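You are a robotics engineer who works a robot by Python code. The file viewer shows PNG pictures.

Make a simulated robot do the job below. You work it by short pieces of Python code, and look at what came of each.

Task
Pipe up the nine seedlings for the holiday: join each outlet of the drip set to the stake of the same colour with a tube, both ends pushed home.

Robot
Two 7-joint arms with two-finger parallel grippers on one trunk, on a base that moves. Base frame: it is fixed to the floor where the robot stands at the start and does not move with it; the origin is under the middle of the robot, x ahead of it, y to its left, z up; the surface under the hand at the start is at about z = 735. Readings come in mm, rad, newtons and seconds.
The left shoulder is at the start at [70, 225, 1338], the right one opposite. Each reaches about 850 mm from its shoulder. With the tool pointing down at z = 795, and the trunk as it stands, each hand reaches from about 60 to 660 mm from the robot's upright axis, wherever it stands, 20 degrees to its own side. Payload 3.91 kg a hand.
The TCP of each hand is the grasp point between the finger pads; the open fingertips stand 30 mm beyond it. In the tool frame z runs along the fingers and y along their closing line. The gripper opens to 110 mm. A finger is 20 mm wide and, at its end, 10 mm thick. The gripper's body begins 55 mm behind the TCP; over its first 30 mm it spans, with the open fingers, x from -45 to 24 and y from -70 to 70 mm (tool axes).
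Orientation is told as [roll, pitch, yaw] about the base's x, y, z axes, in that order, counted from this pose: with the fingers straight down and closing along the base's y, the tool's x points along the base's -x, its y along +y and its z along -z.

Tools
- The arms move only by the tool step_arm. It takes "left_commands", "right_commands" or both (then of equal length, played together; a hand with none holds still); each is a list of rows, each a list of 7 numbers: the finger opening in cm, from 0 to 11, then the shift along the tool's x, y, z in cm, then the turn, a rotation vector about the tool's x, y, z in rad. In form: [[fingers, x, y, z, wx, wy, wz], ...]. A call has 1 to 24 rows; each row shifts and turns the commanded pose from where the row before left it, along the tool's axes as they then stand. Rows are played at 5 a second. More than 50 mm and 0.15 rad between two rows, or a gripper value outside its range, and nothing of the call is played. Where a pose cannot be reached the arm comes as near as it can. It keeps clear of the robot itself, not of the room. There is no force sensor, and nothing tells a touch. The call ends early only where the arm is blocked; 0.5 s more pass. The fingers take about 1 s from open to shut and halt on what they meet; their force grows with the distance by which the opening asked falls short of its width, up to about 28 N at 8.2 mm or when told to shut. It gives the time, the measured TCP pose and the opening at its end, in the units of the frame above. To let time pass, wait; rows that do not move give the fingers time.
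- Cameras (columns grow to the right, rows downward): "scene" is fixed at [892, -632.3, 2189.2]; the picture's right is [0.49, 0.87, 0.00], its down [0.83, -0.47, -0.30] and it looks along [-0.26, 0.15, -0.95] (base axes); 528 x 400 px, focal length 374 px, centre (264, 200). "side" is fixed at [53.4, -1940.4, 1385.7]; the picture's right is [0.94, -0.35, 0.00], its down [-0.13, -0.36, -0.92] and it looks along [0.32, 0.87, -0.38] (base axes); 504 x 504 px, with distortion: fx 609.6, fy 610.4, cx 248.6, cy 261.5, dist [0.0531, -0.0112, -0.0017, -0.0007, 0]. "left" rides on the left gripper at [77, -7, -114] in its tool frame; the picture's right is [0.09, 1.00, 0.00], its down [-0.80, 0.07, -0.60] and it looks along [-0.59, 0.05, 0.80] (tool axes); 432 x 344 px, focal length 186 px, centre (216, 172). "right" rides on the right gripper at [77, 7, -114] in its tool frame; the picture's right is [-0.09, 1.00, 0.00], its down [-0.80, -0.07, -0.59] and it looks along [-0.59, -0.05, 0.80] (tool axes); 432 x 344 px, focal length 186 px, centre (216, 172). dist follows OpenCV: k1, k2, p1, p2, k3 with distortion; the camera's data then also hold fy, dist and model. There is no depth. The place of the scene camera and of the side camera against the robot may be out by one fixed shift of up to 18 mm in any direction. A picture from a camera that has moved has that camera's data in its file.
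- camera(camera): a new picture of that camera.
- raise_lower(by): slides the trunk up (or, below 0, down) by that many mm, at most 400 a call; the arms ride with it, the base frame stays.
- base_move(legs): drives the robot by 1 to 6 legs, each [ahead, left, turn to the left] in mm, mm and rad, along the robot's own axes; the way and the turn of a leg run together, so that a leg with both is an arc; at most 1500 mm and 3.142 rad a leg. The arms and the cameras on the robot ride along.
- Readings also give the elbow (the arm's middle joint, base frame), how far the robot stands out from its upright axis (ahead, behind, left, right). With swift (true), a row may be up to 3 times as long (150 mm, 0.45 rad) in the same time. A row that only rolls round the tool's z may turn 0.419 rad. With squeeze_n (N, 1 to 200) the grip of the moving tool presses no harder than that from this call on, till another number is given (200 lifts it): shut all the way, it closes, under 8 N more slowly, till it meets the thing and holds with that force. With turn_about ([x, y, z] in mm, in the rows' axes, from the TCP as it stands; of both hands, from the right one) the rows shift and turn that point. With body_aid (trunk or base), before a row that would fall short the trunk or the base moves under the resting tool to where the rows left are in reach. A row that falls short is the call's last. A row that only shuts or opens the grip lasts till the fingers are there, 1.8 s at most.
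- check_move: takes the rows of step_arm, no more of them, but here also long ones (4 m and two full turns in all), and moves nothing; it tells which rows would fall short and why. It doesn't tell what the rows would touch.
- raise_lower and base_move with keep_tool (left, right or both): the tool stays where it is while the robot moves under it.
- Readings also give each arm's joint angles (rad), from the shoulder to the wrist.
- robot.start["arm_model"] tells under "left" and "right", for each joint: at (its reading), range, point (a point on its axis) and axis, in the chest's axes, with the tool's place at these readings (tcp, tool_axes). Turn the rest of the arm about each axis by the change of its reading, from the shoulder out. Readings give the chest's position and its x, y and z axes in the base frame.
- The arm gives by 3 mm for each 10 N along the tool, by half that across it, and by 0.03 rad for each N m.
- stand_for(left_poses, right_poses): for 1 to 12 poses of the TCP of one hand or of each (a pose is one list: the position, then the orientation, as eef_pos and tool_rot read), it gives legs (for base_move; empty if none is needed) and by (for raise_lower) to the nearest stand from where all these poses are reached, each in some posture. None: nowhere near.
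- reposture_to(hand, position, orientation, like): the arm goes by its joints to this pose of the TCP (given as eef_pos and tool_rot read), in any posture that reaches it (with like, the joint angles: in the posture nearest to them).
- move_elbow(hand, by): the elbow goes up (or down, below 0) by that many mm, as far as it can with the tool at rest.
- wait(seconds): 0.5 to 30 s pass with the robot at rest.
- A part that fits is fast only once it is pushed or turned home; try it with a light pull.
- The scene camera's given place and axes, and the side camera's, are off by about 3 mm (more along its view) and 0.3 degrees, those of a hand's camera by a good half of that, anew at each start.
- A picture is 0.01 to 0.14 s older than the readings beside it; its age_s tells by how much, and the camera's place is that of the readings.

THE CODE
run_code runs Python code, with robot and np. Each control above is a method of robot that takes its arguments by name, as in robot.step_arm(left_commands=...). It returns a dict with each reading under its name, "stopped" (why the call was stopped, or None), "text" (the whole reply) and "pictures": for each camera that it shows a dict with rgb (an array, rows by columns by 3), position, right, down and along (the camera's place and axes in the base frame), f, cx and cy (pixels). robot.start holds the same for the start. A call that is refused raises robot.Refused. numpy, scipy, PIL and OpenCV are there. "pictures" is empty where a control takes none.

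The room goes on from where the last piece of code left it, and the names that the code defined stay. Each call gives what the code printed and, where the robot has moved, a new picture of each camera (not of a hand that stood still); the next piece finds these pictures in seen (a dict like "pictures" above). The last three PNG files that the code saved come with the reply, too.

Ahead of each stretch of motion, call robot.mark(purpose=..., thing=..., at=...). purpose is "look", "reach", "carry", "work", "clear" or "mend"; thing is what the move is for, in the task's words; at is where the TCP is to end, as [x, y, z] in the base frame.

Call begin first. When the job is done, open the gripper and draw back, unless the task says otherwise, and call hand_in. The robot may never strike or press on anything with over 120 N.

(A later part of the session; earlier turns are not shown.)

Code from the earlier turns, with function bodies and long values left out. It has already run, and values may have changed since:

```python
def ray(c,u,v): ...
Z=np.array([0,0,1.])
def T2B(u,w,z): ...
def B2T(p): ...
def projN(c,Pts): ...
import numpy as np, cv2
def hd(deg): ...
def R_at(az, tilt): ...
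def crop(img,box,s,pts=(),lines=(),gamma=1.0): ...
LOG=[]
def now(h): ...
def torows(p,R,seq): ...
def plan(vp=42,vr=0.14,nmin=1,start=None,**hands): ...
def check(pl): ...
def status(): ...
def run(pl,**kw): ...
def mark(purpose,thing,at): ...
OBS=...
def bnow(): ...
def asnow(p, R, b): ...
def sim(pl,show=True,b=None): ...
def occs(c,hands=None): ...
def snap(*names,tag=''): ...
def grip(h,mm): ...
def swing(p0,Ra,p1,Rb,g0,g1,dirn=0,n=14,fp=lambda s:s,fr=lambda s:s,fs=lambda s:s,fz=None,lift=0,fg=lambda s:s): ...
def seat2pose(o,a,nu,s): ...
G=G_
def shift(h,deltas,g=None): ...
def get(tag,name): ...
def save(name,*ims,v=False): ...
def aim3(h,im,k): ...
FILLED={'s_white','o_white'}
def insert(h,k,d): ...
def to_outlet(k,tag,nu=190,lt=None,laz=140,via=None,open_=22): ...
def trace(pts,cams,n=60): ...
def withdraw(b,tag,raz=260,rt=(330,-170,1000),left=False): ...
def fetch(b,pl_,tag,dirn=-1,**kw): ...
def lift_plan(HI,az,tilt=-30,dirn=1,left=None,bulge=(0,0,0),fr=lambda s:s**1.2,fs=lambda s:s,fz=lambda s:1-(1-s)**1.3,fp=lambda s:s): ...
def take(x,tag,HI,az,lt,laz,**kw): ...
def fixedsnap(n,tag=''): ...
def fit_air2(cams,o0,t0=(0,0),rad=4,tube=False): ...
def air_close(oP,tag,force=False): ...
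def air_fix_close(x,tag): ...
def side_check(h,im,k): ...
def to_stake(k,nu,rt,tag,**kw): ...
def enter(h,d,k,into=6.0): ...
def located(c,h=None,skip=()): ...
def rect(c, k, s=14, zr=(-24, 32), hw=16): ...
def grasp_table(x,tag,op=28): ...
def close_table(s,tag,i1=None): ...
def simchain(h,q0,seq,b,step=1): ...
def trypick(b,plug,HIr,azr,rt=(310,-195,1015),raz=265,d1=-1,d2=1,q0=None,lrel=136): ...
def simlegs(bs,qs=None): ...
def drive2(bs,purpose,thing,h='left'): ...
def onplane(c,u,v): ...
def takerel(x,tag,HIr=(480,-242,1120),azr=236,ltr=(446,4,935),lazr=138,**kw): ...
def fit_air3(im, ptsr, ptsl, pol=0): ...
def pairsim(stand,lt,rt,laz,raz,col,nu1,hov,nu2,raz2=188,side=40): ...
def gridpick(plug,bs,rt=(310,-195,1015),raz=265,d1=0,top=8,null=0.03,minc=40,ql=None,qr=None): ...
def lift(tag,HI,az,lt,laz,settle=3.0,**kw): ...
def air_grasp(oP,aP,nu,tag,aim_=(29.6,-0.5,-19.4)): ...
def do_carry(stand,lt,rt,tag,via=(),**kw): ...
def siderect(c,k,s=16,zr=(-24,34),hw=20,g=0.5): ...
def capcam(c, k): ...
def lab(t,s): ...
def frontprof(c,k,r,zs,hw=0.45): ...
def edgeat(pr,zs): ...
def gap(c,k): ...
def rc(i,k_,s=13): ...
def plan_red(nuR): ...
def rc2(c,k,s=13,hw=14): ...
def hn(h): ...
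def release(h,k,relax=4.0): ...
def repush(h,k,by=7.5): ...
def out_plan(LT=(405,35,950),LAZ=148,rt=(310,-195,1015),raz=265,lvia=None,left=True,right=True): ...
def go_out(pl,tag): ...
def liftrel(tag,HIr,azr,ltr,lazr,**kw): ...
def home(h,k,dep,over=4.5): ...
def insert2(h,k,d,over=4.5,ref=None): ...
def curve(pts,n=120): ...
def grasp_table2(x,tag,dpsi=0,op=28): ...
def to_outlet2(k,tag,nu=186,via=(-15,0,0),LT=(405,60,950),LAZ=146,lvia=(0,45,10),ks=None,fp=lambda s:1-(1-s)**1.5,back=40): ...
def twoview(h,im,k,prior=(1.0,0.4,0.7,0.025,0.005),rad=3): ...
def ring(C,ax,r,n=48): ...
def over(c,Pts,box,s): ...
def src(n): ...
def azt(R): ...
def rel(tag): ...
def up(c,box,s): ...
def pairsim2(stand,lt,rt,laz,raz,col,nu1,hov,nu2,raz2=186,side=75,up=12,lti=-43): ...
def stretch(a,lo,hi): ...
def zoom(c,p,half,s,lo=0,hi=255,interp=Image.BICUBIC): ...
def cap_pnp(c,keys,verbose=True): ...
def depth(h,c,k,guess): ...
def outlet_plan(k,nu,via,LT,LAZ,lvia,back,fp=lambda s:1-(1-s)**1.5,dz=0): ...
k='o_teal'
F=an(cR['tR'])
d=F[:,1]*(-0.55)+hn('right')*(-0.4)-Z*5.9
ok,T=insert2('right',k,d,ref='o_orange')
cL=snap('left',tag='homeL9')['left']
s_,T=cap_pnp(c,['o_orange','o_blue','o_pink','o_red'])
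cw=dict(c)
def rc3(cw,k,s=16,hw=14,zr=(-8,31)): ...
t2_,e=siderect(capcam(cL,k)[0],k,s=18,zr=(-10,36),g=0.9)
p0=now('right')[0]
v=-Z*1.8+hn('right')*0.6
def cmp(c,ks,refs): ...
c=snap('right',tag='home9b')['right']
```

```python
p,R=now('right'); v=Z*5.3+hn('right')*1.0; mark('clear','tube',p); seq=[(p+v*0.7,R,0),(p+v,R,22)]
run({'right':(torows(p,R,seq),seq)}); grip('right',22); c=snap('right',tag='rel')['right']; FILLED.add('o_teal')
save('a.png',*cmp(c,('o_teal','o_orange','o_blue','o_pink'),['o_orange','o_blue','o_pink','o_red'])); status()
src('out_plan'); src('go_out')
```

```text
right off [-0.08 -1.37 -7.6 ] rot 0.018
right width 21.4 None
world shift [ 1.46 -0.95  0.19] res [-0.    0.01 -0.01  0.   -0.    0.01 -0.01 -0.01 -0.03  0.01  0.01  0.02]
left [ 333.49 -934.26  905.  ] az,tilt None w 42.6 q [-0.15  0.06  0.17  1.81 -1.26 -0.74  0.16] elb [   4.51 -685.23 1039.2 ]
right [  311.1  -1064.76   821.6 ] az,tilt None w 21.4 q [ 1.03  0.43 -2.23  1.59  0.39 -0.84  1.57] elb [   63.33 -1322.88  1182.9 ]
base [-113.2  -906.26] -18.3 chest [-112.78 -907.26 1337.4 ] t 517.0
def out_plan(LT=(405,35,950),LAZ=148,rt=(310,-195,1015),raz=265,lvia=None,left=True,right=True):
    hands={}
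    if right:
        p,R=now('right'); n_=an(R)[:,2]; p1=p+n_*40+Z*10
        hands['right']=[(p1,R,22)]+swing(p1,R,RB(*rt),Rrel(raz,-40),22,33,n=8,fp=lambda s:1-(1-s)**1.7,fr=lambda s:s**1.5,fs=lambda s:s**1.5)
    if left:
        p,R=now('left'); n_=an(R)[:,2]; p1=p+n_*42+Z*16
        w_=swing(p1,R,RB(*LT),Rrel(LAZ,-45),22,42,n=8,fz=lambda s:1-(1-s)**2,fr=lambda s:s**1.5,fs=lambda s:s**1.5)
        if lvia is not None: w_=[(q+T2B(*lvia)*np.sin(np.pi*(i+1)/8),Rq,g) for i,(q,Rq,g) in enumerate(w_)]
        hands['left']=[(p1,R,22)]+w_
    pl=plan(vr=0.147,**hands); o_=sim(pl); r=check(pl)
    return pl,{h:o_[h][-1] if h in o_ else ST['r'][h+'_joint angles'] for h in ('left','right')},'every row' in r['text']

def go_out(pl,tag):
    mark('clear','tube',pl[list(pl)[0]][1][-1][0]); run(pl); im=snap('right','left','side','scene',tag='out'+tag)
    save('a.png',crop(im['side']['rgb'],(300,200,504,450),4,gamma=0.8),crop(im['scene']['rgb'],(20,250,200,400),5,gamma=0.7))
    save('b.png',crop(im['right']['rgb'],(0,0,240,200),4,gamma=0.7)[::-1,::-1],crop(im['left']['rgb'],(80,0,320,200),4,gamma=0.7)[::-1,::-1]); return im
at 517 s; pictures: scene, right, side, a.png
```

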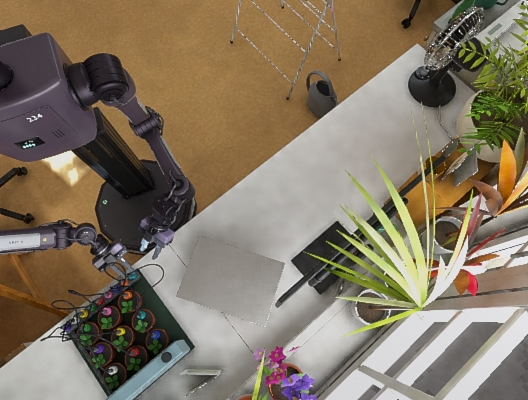

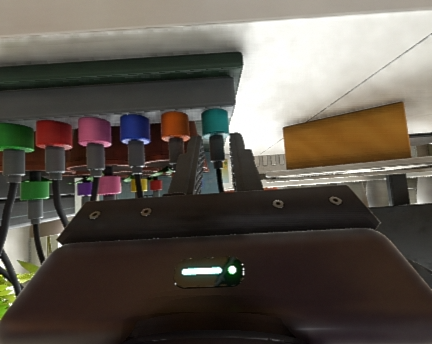

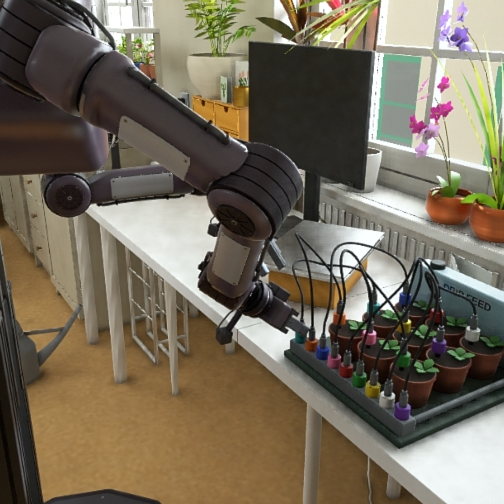

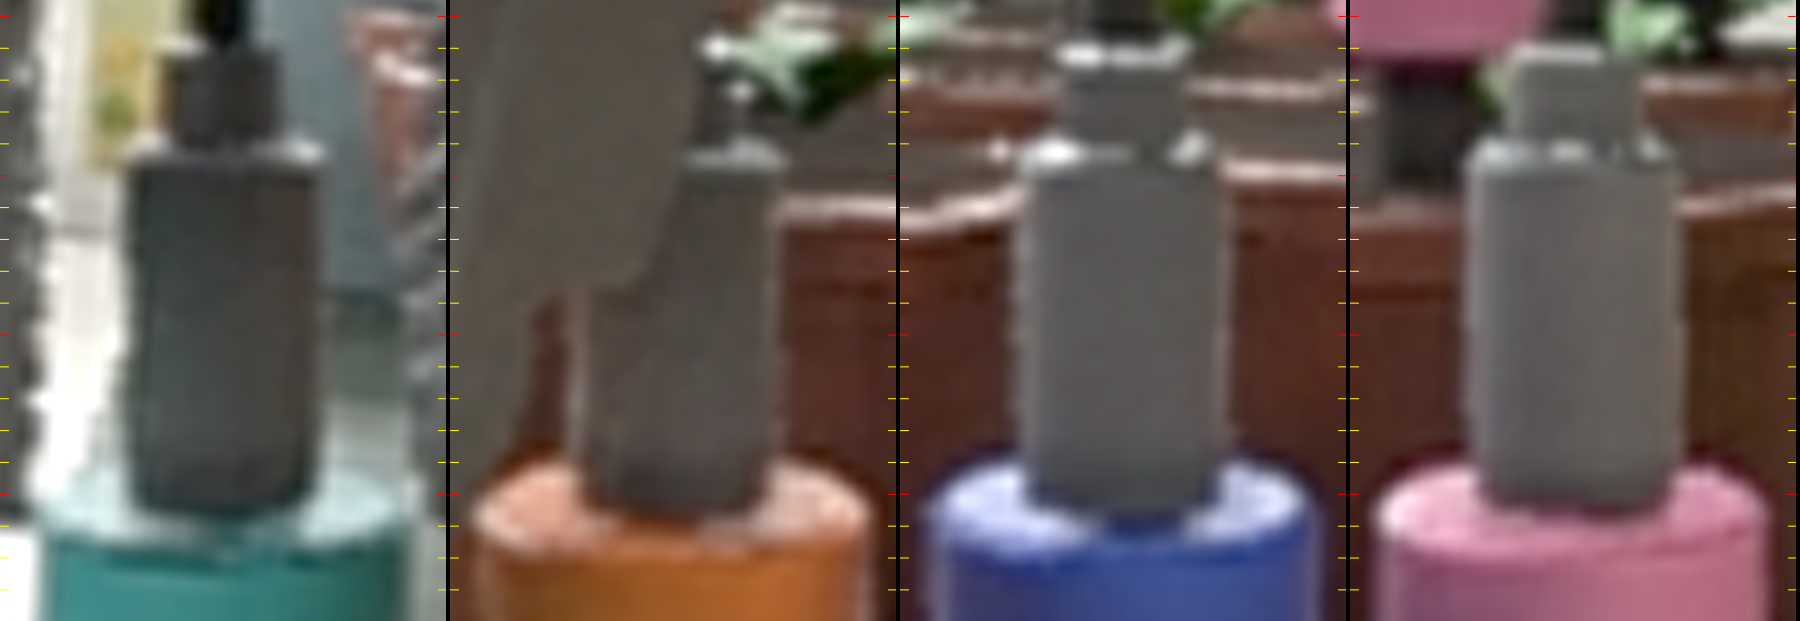

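```python
OBS['tealarch']=((310,500),(-1110,-1000),(830,1010))
ST2=np.array([-90,-1110,0,bnow()[3]],float)
def back_plan(ST2,rt,raz,lt,laz):
    cr_,Rr_=asnow(T2B(*rt),R_at(raz,-45),ST2); cl_,Rl_=asnow(T2B(*lt),R_at(laz,-45),ST2)
    p,R=now('right'); p1=p+hn('right')*45+Z*14
    wr=[(p1,R,22)]+swing(p1,R,cr_,Rr_,22,30,n=8,fp=lambda s:s,fr=lambda s:s**1.3,fs=lambda s:s)
    wl=swing(*now('left'),cl_,Rl_,42,42,n=8)
    pl=plan(right=wr,left=wl,vp=36); o_=sim(pl); r=check(pl); print(B2T(cr_),B2T(cl_))
    q={h:o_[h][-1] for h in o_}; simlegs([ST2],q); return pl,q,'every row' in r['text']
pl,q,ok=back_plan(ST2,(255,-1295,875),184,(235,-930,950),145)
for nu in (245,255,265):
    pg,Rg=seat2pose(G['s_purple'],-Z,nu,[33.3,0,-19.5]); pv=pg+hd(nu)*75+Z*12
    w=swing(T2B(255,-1295,875),R_at(184,-45),T2B(300,-1420,900),R_at(215,-45),0,0,n=5)+swing(T2B(300,-1420,900),R_at(215,-45),pv,Rg,0,0,n=6)+swing(pv,Rg,pg,Rg,0,0,n=3)
    L,t=simchain('right',q['right'],w,ST2); print(nu,t)
```

```text
right 8 rows; err 0.0 margin 0.27 camgap 136 q [ 0.86  0.97 -2.26  2.08  0.94 -0.92  1.08] near {'set': 11, 'tubes': 41, 'bluearch': 20, 'tealarch': -1}
left 8 rows; err 0.0 margin 0.18 camgap 127 q [-0.78  0.24  0.24  2.34 -0.83 -0.57  0.34] near {'tealarch': 55}
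arm gap 82
every row is in reach
[  152.03 -1189.57   875.  ] [ 247.53 -836.71  950.  ]
legs [[59.88, -198.19, 0.32]] u -118 -90 {'right': {'set': 73, 'tubes': 40}, 'left': {'tealarch': 83}}
245 err 0.0 marg 0.36 camgap 144 q [ 0.94  0.83 -1.49  1.26 -0.51  0.31  0.78] near {'set': 53, 'tubes': -48}
255 err 0.0 marg 0.36 camgap 144 q [ 1.04  0.76 -1.61  1.11 -0.58  0.49  0.66] near {'set': 53, 'tubes': -48}
265 err 0.0 marg 0.36 camgap 144 q [ 1.14  0.65 -1.76  0.94 -0.64  0.69  0.54] near {'set': 53, 'tubes': -48}
at 517 s; pictures: scene, side
```

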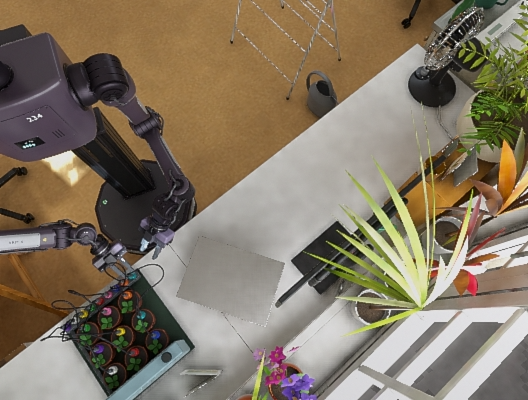

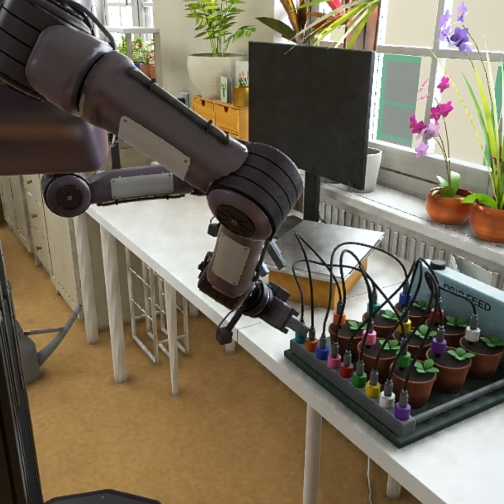

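```python
mark('clear','tube',pl['right'][1][-1][0]); run(pl); im0=snap('right','left',tag='out9')
r=drive2([ST2],'mend','purple tube',h='right')
im=snap('right','left','side','scene',tag='st2'); c=im['right']
save('a.png',*cmp(c,('o_green','o_yellow','o_white','o_purple'),['o_red','o_green','o_yellow','o_white','o_purple']))
save('b.png',crop(im['side']['rgb'],(270,200,504,450),4,gamma=0.8),crop(im['scene']['rgb'],(20,250,200,400),5,gamma=0.7))
```

```text
right off [-1.38  1.82 -0.4 ] rot 0.005
left off [-0.61 -3.36  0.2 ] rot 0.009
legs [[63.02, -197.16, 0.32]] u -121 -90 {'left': {'tealarch': 83}, 'right': {'set': 74, 'tubes': 45}}
None
left [ 238.91 -931.45  950.5 ] az,tilt None w 42.6 q [-0.69 -0.09  0.39  2.32 -1.11 -0.67  0.2 ] elb [-194.33 -907.17 1096.  ]
right [  257.44 -1293.     874.8 ] az,tilt None w 29.6 q [ 0.74  0.99 -2.15  2.09  0.96 -0.9   1.01] elb [   99.49 -1576.23  1195.  ]
base [  -87.98 -1108.97] 0.0 chest [  -83.95 -1110.84  1336.3 ] t 522.0
world shift [ 0.68 -0.39  1.19] res [-0.02  0.01 -0.02  0.03 -0.08 -0.02 -0.07  0.14 -0.05 -0.03 -0.11 -0.08  0.09  0.04  0.18]
at 522 s; pictures: scene, right, left, side, a.png, b.png
```

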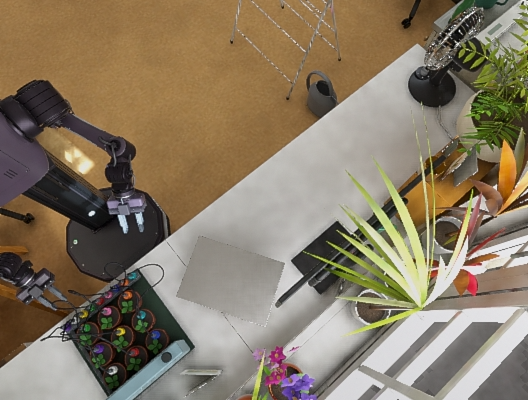

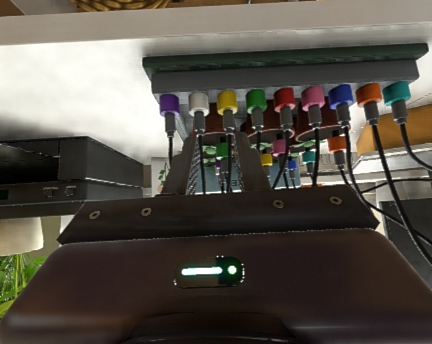

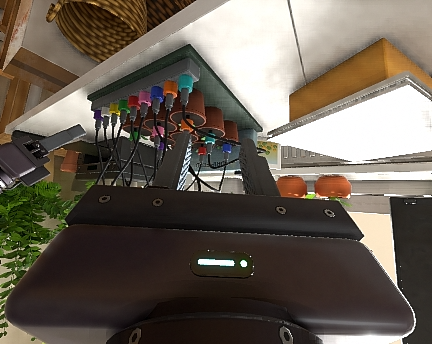

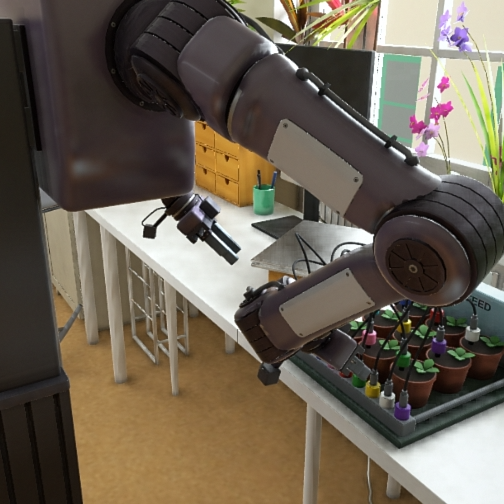

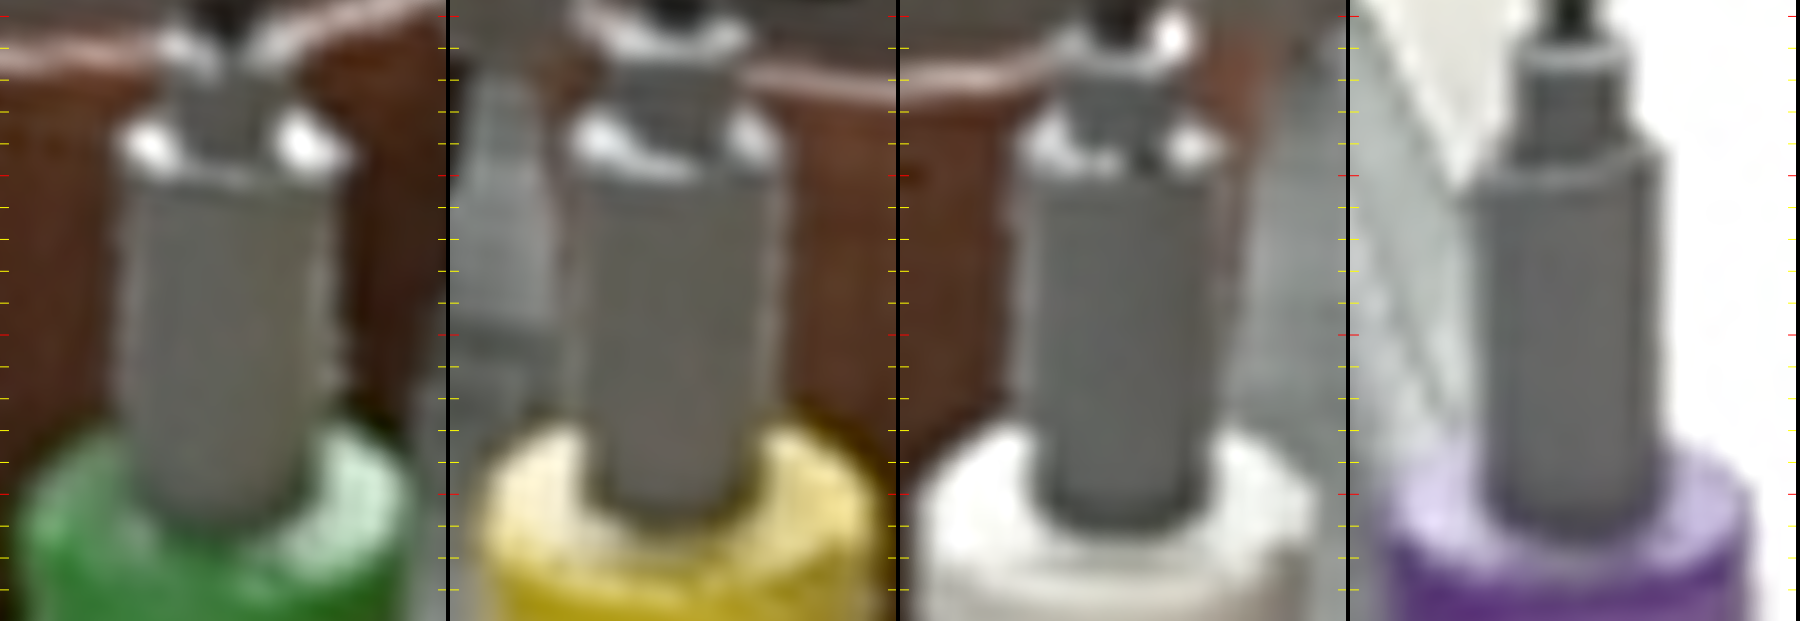

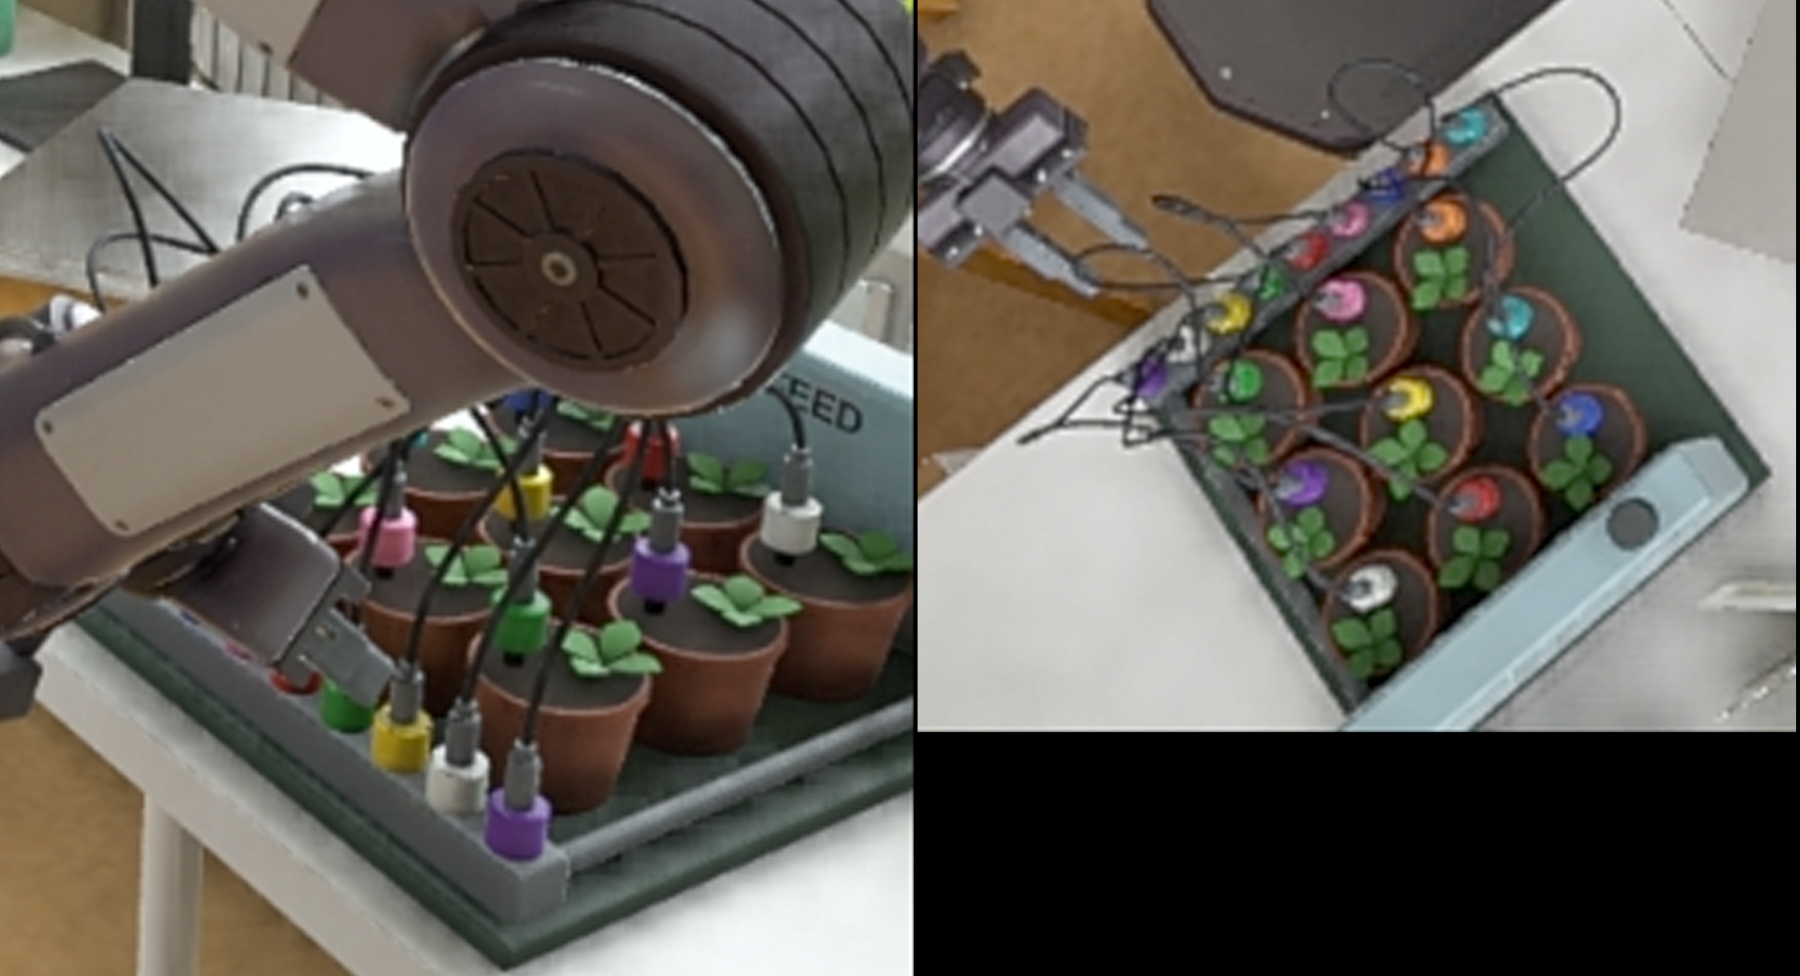

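```python
def avg(name,n=6):
    cs=[snap(name,tag='avg')[name] for _ in range(n)]; c=dict(cs[0]); c['rgb']=np.mean([q['rgb'].astype(float) for q in cs],0).round().astype(np.uint8); return c
c=avg('right')
def onz(c,px,py,z):
    o,d=ray(c,px,py); return B2T(o+d*(z-o[2])/d[2])
for p_ in [(0,134),(55,137),(100,148),(143,163)]: print(p_,np.round(onz(c,*p_,735)))
ks=['o_teal','o_orange','o_blue','o_pink','o_red','o_green','o_yellow','o_white','o_purple']
s_,T=cap_pnp(c,ks[2:],verbose=False); cw=dict(c); cw['position']=c['position']-s_
save('a.png',*[rc3(cw,q,s=10,hw=10) for q in ks])
save('b.png',crop(c['rgb'],(0,20,432,240),4,gamma=0.6)[::-1,::-1])
```

```text
(0, 134) [  501. -1736.   735.]
(55, 137) [  535. -1650.   735.]
(100, 148) [  634. -1609.   735.]
(143, 163) [  860. -1573.   735.]
world shift [ 0.68 -0.39  1.25] res [-0.05  0.03 -0.03  0.   -0.04 -0.06 -0.01  0.01 -0.    0.04 -0.08  0.   -0.06  0.14 -0.03 -0.01 -0.11 -0.05  0.09  0.04  0.17]
at 522 s; pictures: a.png, b.png
```

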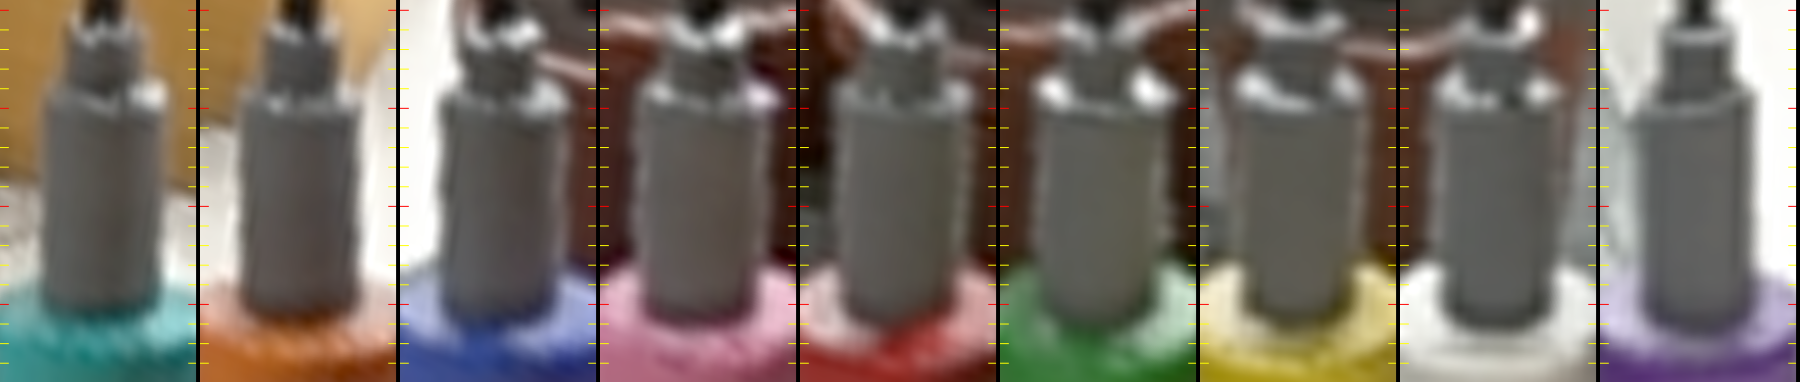

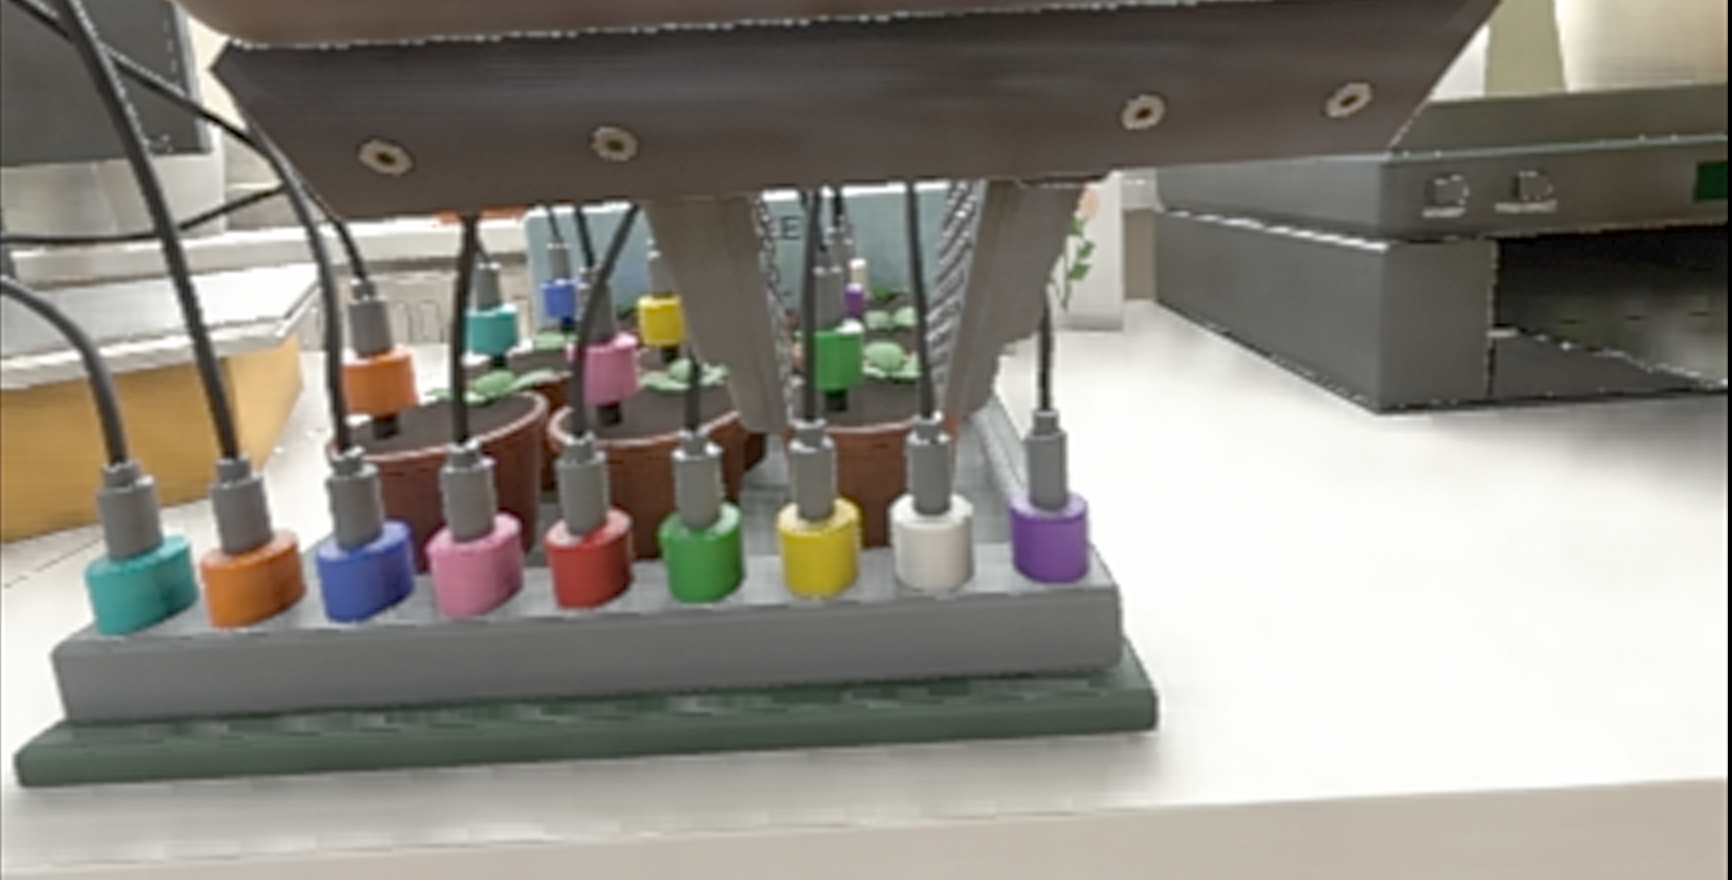

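```python
for i,q in enumerate(LOG):
    if q['name'] in('left','right') and q['tag'] not in ('avg',) and 'tp' in q:
        dist={k_:np.linalg.norm(q['position']-G[k_]) for k_ in G}; km=min(dist,key=dist.get)
        if dist[km]<240: print(i,q['name'][0],q['tag'],round(q['st']['clock']),km,int(dist[km]),round(q['wd']),end=' | ')
```

```text
29 l stand1 31 s_orange 228 11 | 32 r hov1 34 o_purple 199 12 | 33 l hov1 34 s_teal 84 11 | 36 l in1 36 s_teal 73 11 | 37 r in1 36 o_purple 199 12 | 38 l home1 37 s_teal 68 11 | 39 r home1 37 o_purple 199 12 | 40 l pull1 38 s_teal 70 13 | 41 r pull1 38 o_purple 199 12 | 42 r hov1r 42 o_purple 172 12 | 43 l hov1r 42 s_orange 129 30 | 46 r in 44 o_purple 168 11 | 47 r home 44 o_purple 166 11 | 48 r pull 46 o_purple 166 11 | 49 l  46 s_orange 127 30 | 66 l stand2 83 s_orange 227 11 | 69 r hov2 86 o_purple 219 12 | 70 l hov2 86 s_orange 86 11 | 71 l in 87 s_orange 78 11 | 72 l home 88 s_orange 71 11 | 73 l pull 89 s_orange 73 11 | 74 r hovr2 93 o_purple 173 12 | 76 r in 94 o_purple 168 12 | 77 r home 95 o_purple 167 12 | 78 r pull 96 o_purple 166 12 | 97 l stand3 126 s_orange 235 11 | 101 l hov3 129 s_orange 80 11 | 102 l in 130 s_orange 69 12 | 103 l home 131 s_orange 63 12 | 104 l pull 132 s_orange 65 12 | 105 r hovr3 137 o_green 170 11 | 109 r in 138 o_green 167 11 | 110 r home 139 o_green 165 11 | 111 r pull 141 o_green 165 11 | 113 r regrip 143 o_green 168 12 | 114 r regrip2 144 o_green 166 12 | 115 r mendp 148 o_purple 165 24 | 116 r mendp2 151 o_purple 165 12 | 141 l hov4 188 s_teal 106 11 | 142 l in 190 s_teal 100 11 | 143 l home 191 s_teal 96 11 | 144 l pull 193 s_teal 99 13 | 145 r hovr4 198 o_yellow 171 12 | 147 r in 199 o_yellow 170 12 | 148 r home 200 o_yellow 165 12 | 149 r pull 201 o_yellow 165 12 | 181 l hov5 244 s_teal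 92 11 | 182 l in 246 s_teal 86 11 | 183 l home 248 s_teal 81 11 | 184 l pull 251 s_teal 85 13 | 185 r hovr5 256 o_red 173 11 | 187 r in 257 o_red 170 11 | 188 r home 258 o_red 168 11 | 189 r pull 260 o_red 170 12 | 211 l hov6 296 s_orange 106 11 | 212 l in 297 s_orange 97 11 | 213 l home 298 s_orange 94 11 | 214 l pull 300 s_orange 97 12 | 215 l chk6 300 s_orange 97 12 | 216 l home6b 302 s_orange 94 12 | 217 l pull 303 s_orange 95 12 | 218 l rel6 304 s_orange 96 22 | 219 l home6c 308 s_orange 92 12 | 220 l rel6b 309 s_orange 93 22 | 221 r hovr6 313 o_pink 174 11 | 222 l hovr6 313 s_teal 77 26 | 223 l repush 315 s_teal 75 12 | 224 l rel 316 s_teal 75 22 | 225 r in 318 o_pink 168 12 | 226 r home 319 o_pink 166 11 | 227 r home2 320 o_pink 165 12 | 228 r home3 320 o_pink 164 11 | 229 r rel 322 o_pink 165 22 | 230 r regrip6 324 o_pink 166 12 | 231 r regrip6b 325 o_pink 164 12 | 232 r rel 326 o_pink 163 22 | 233 l repush 329 s_teal 75 12 | 234 l rel 330 s_teal 73 22 | 260 l hov7 371 s_teal 152 11 | 261 l in 374 s_teal 145 11 | 262 l home 376 s_teal 143 11 | 263 l rel 378 s_teal 143 22 | 264 r hovr7 382 o_pink 172 12 | 266 r hovr7b 383 o_pink 165 12 | 268 r in 384 o_pink 164 12 | 269 r home 385 o_pink 161 12 | 270 r rel 386 o_pink 160 22 | 294 l hov8 440 o_teal 166 12 | 297 l in 441 o_teal 160 12 | 298 l home 442 o_teal 155 12 | 299 l rel 443 o_teal 154 22 | 300 r hovr8 446 o_orange 171 12 | 302 r in 448 o_orange 170 12 | 303 r home 449 o_orange 167 12 | 304 r rel 450 o_orange 167 22 | 337 l hov9 497 s_orange 170 11 | 338 l in 499 s_orange 167 11 | 340 l home 504 s_orange 166 11 | 341 l rel 507 s_orange 166 23 | 342 r hovr9 511 o_teal 171 11 | 344 r hovr9b 513 o_teal 172 11 | 346 r in 514 o_teal 168 11 | 347 r home 515 o_teal 163 11 | 349 r home9b 516 o_teal 163 11 | 350 r rel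 517 o_teal 164 21 | 353 r st2 522 o_white 236 30 |
at 522 s; pictures: none, as the robot has not moved
```

```python
import io,contextlib
def camby(c,keys):
    with contextlib.redirect_stdout(io.StringIO()):
        s_,T=cap_pnp(c,keys,verbose=False)
    cw=dict(c); cw['position']=c['position']-s_; return cw
def lab(t,txt):
    t=np.ascontiguousarray(t); cv2.putText(t,txt,(12,t.shape[0]-8),cv2.FONT_HERSHEY_SIMPLEX,0.5,(255,255,255),1); return t
row=[]
for i in (148,149,185,188,229,270):
    cw=camby(LOG[i],['o_pink','o_red','o_green','o_yellow','o_white'])
    row.append(np.hstack([lab(rc3(cw,q,s=11,hw=9),'%d %s'%(i,q)) for q in ('o_green','o_yellow','o_white')]))
save('a.png',np.vstack([np.hstack(row[:3]),np.hstack(row[3:])]))
row=[]
for i in (72,73,101,103,104,141,143,211):
    cw=camby(LOG[i],['s_purple','s_green','s_white','s_yellow'])
    row.append(np.hstack([lab(rc3(cw,q,s=11,hw=10),'%d %s'%(i,q)) for q in ('s_purple','s_white')]))
save('b.png',np.vstack([np.hstack(row[:4]),np.hstack(row[4:])]))
```

```text
numpy/_core/fromnumeric.py:3860: RuntimeWarning: Mean of empty slice.
  return _methods._mean(a, axis=axis, dtype=dtype,
numpy/_core/_methods.py:144: RuntimeWarning: invalid value encountered in scalar divide
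  ret = ret.dtype.type(ret / rcount)
at 522 s; pictures: a.png, b.png
```

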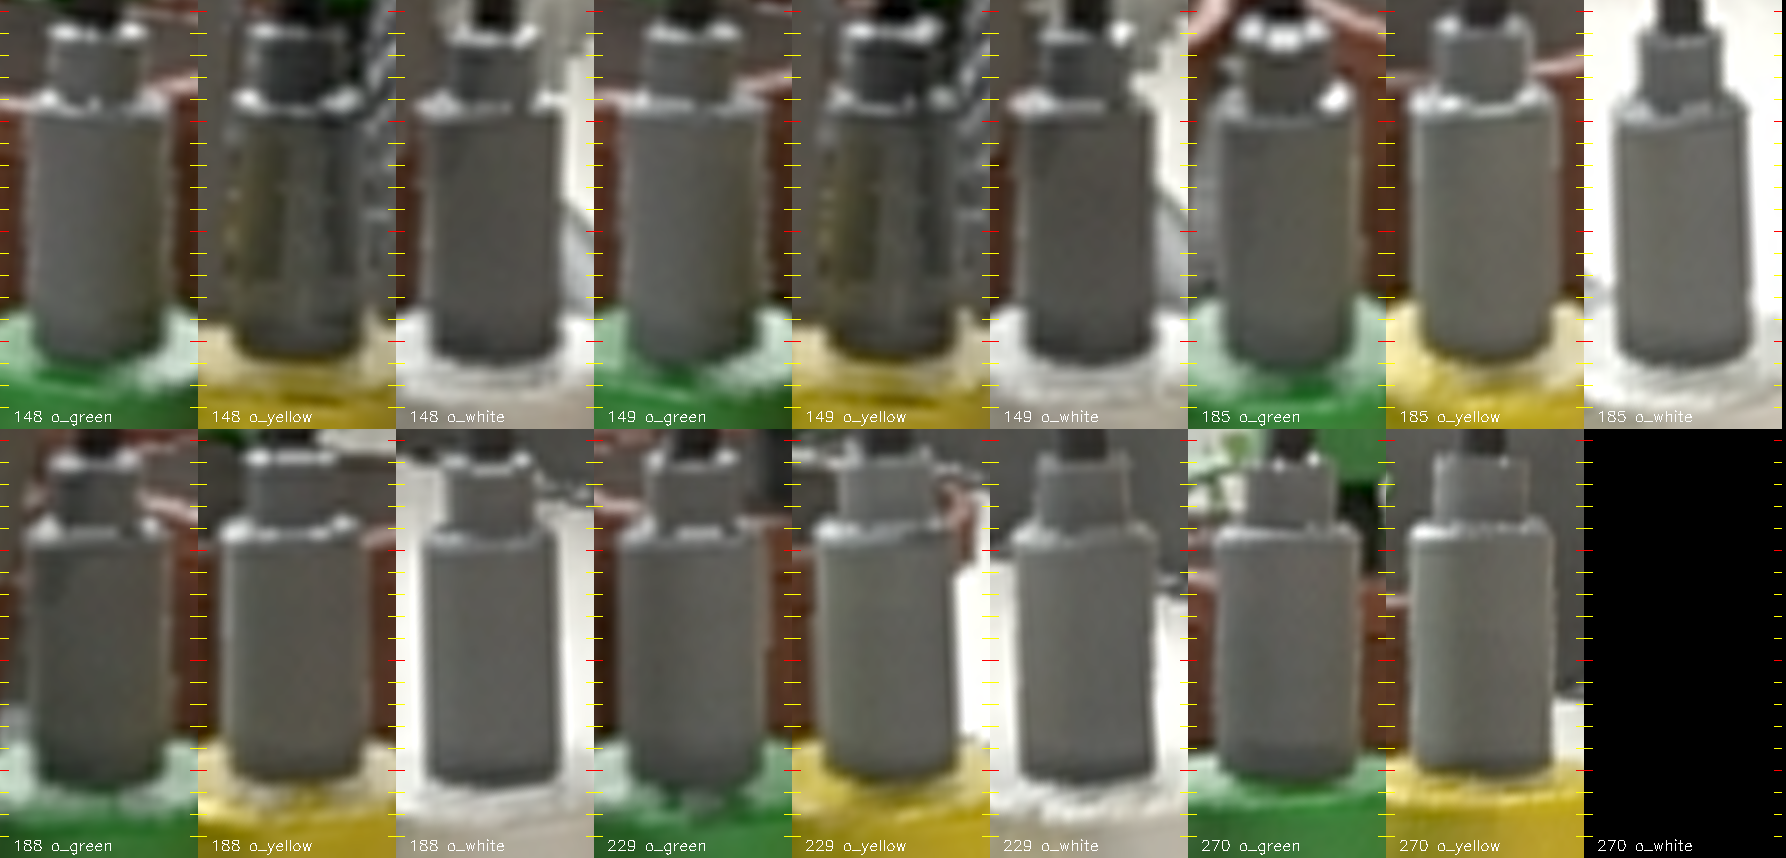

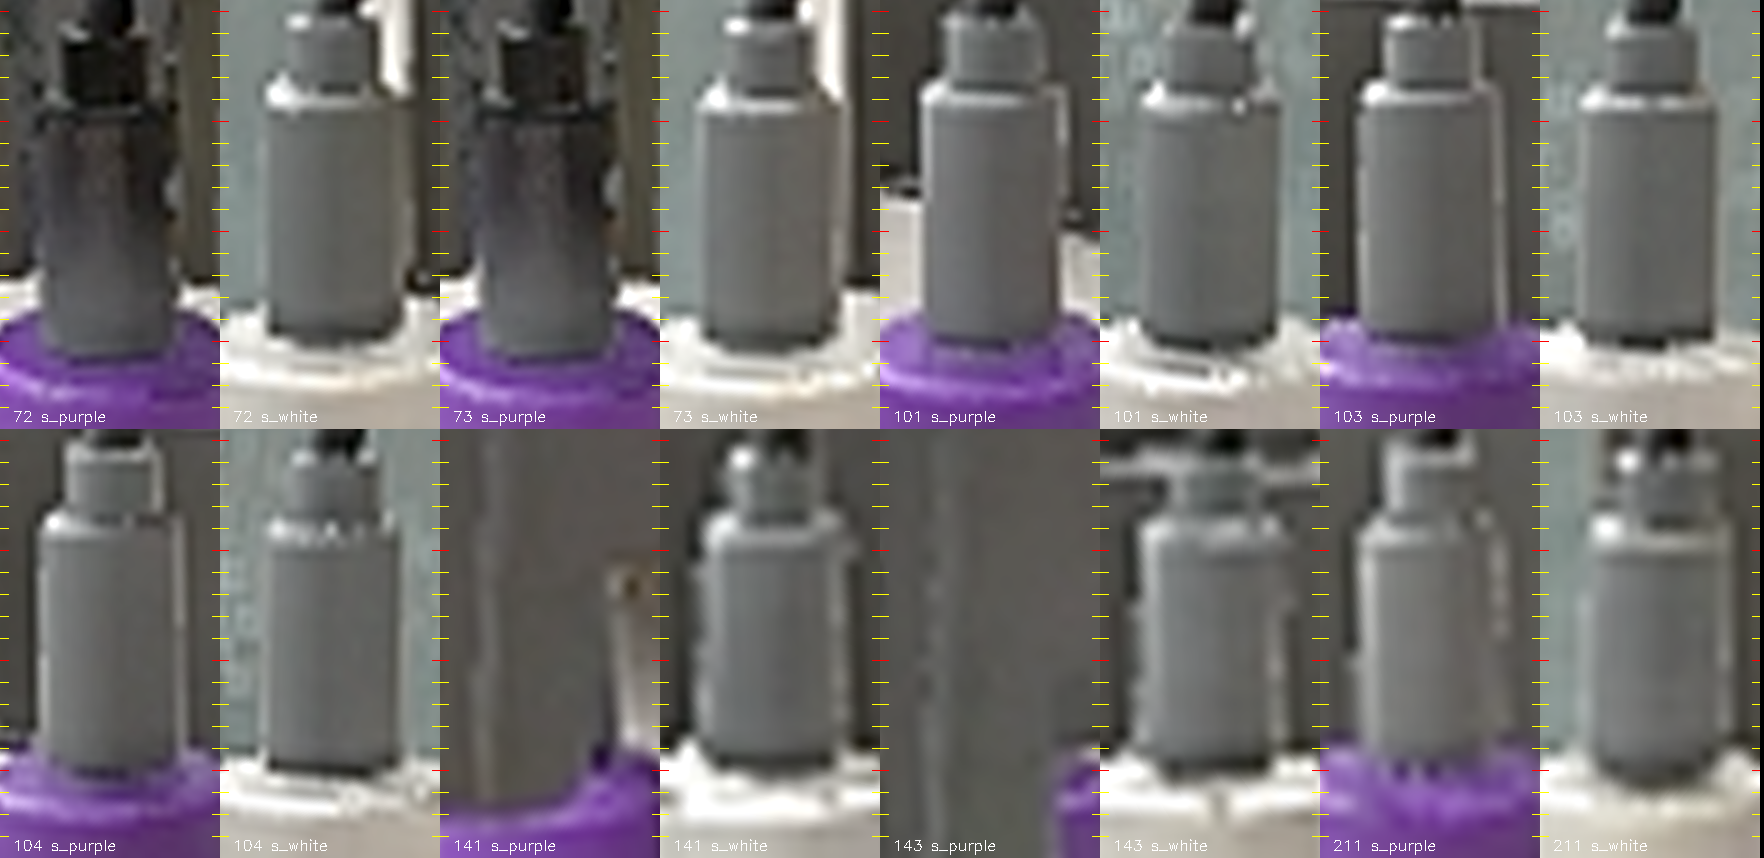

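```python
SK=[k_ for k_ in G if k_.startswith('s_')]
def vis(c,k_):
    uv=projN(c,np.array([G[k_]-Z*20,G[k_]+Z*27])); 
    if not(np.all(uv[:,0]>8) and np.all(uv[:,0]<424) and np.all(uv[:,1]>5) and np.all(uv[:,1]<185)): return False
    return not any(cv2.pointPolygonTest(h_,tuple(map(float,u)),True)>-3 for h_ in occs(c) for u in uv)
def tile(i,k_):
    c=LOG[i]; keys=[q for q in G if vis(c,q) and np.linalg.norm(G[q]-G[k_])<130]
    keys=list(set(keys+[k_])); cw=camby(c,keys) if len(keys)>1 else capcam(c,k_)[0]
    # own cap fixes the offset across the line of sight
    cw2=capcam(cw,k_)[0]; v=c['position']-G[k_]
    return lab(rc3(cw2,k_,s=11,hw=10),'%d %s %d %d'%(i,k_[2:5],np.linalg.norm(v),np.degrees(np.arcsin(v[2]/np.linalg.norm(v)))))
last={'s_green':105,'s_yellow':145,'s_red':234,'s_pink':221,'s_blue':264,'s_orange':300,'s_teal':340,'s_white':41,'s_purple':74}
best={}
for k_,i0 in last.items():
    cand=[(np.linalg.norm(q['position']-G[k_]),i) for i,q in enumerate(LOG) if i>=i0 and q['name'] in('left','right') and 'tp' in q and q['tag']!='avg' and vis(q,k_)]
    best[k_]=[i for d_,i in sorted(cand)[:4]]; print(k_,[(i,int(d_)) for d_,i in sorted(cand)[:6]])
rows=[np.hstack([tile(i,k_) for k_ in ks_ for i in best[k_]]) for ks_ in (('s_green','s_yellow'),('s_red','s_pink'))]
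save('a.png',np.vstack(rows))
rows=[np.hstack([tile(i,k_) for k_ in ks_ for i in best[k_]]) for ks_ in (('s_blue','s_orange'),('s_white','s_purple'))]
save('b.png',np.vstack(rows))
```

```text
s_green [(143, 250), (144, 251), (220, 251), (142, 252), (218, 252), (141, 255)]
s_yellow [(234, 145), (223, 145), (224, 146), (222, 146), (233, 146), (183, 158)]
s_red [(234, 167), (262, 239), (261, 240), (260, 244), (298, 319), (297, 321)]
s_pink [(340, 247), (338, 248), (341, 248), (337, 249), (259, 291), (353, 295)]
s_blue [(340, 213), (341, 214), (338, 214), (337, 216), (299, 258), (298, 260)]
s_orange [(340, 166), (341, 166), (338, 167), (337, 170), (333, 293), (339, 321)]
s_teal [(340, 170), (341, 171), (353, 408), (354, 457), (351, 462), (352, 510)]
s_white [(73, 212), (72, 212), (71, 215), (70, 217), (223, 241), (233, 243)]
s_purple [(104, 205), (103, 205), (102, 207), (101, 210), (234, 226), (223, 226)]
at 522 s; pictures: a.png, b.png
```

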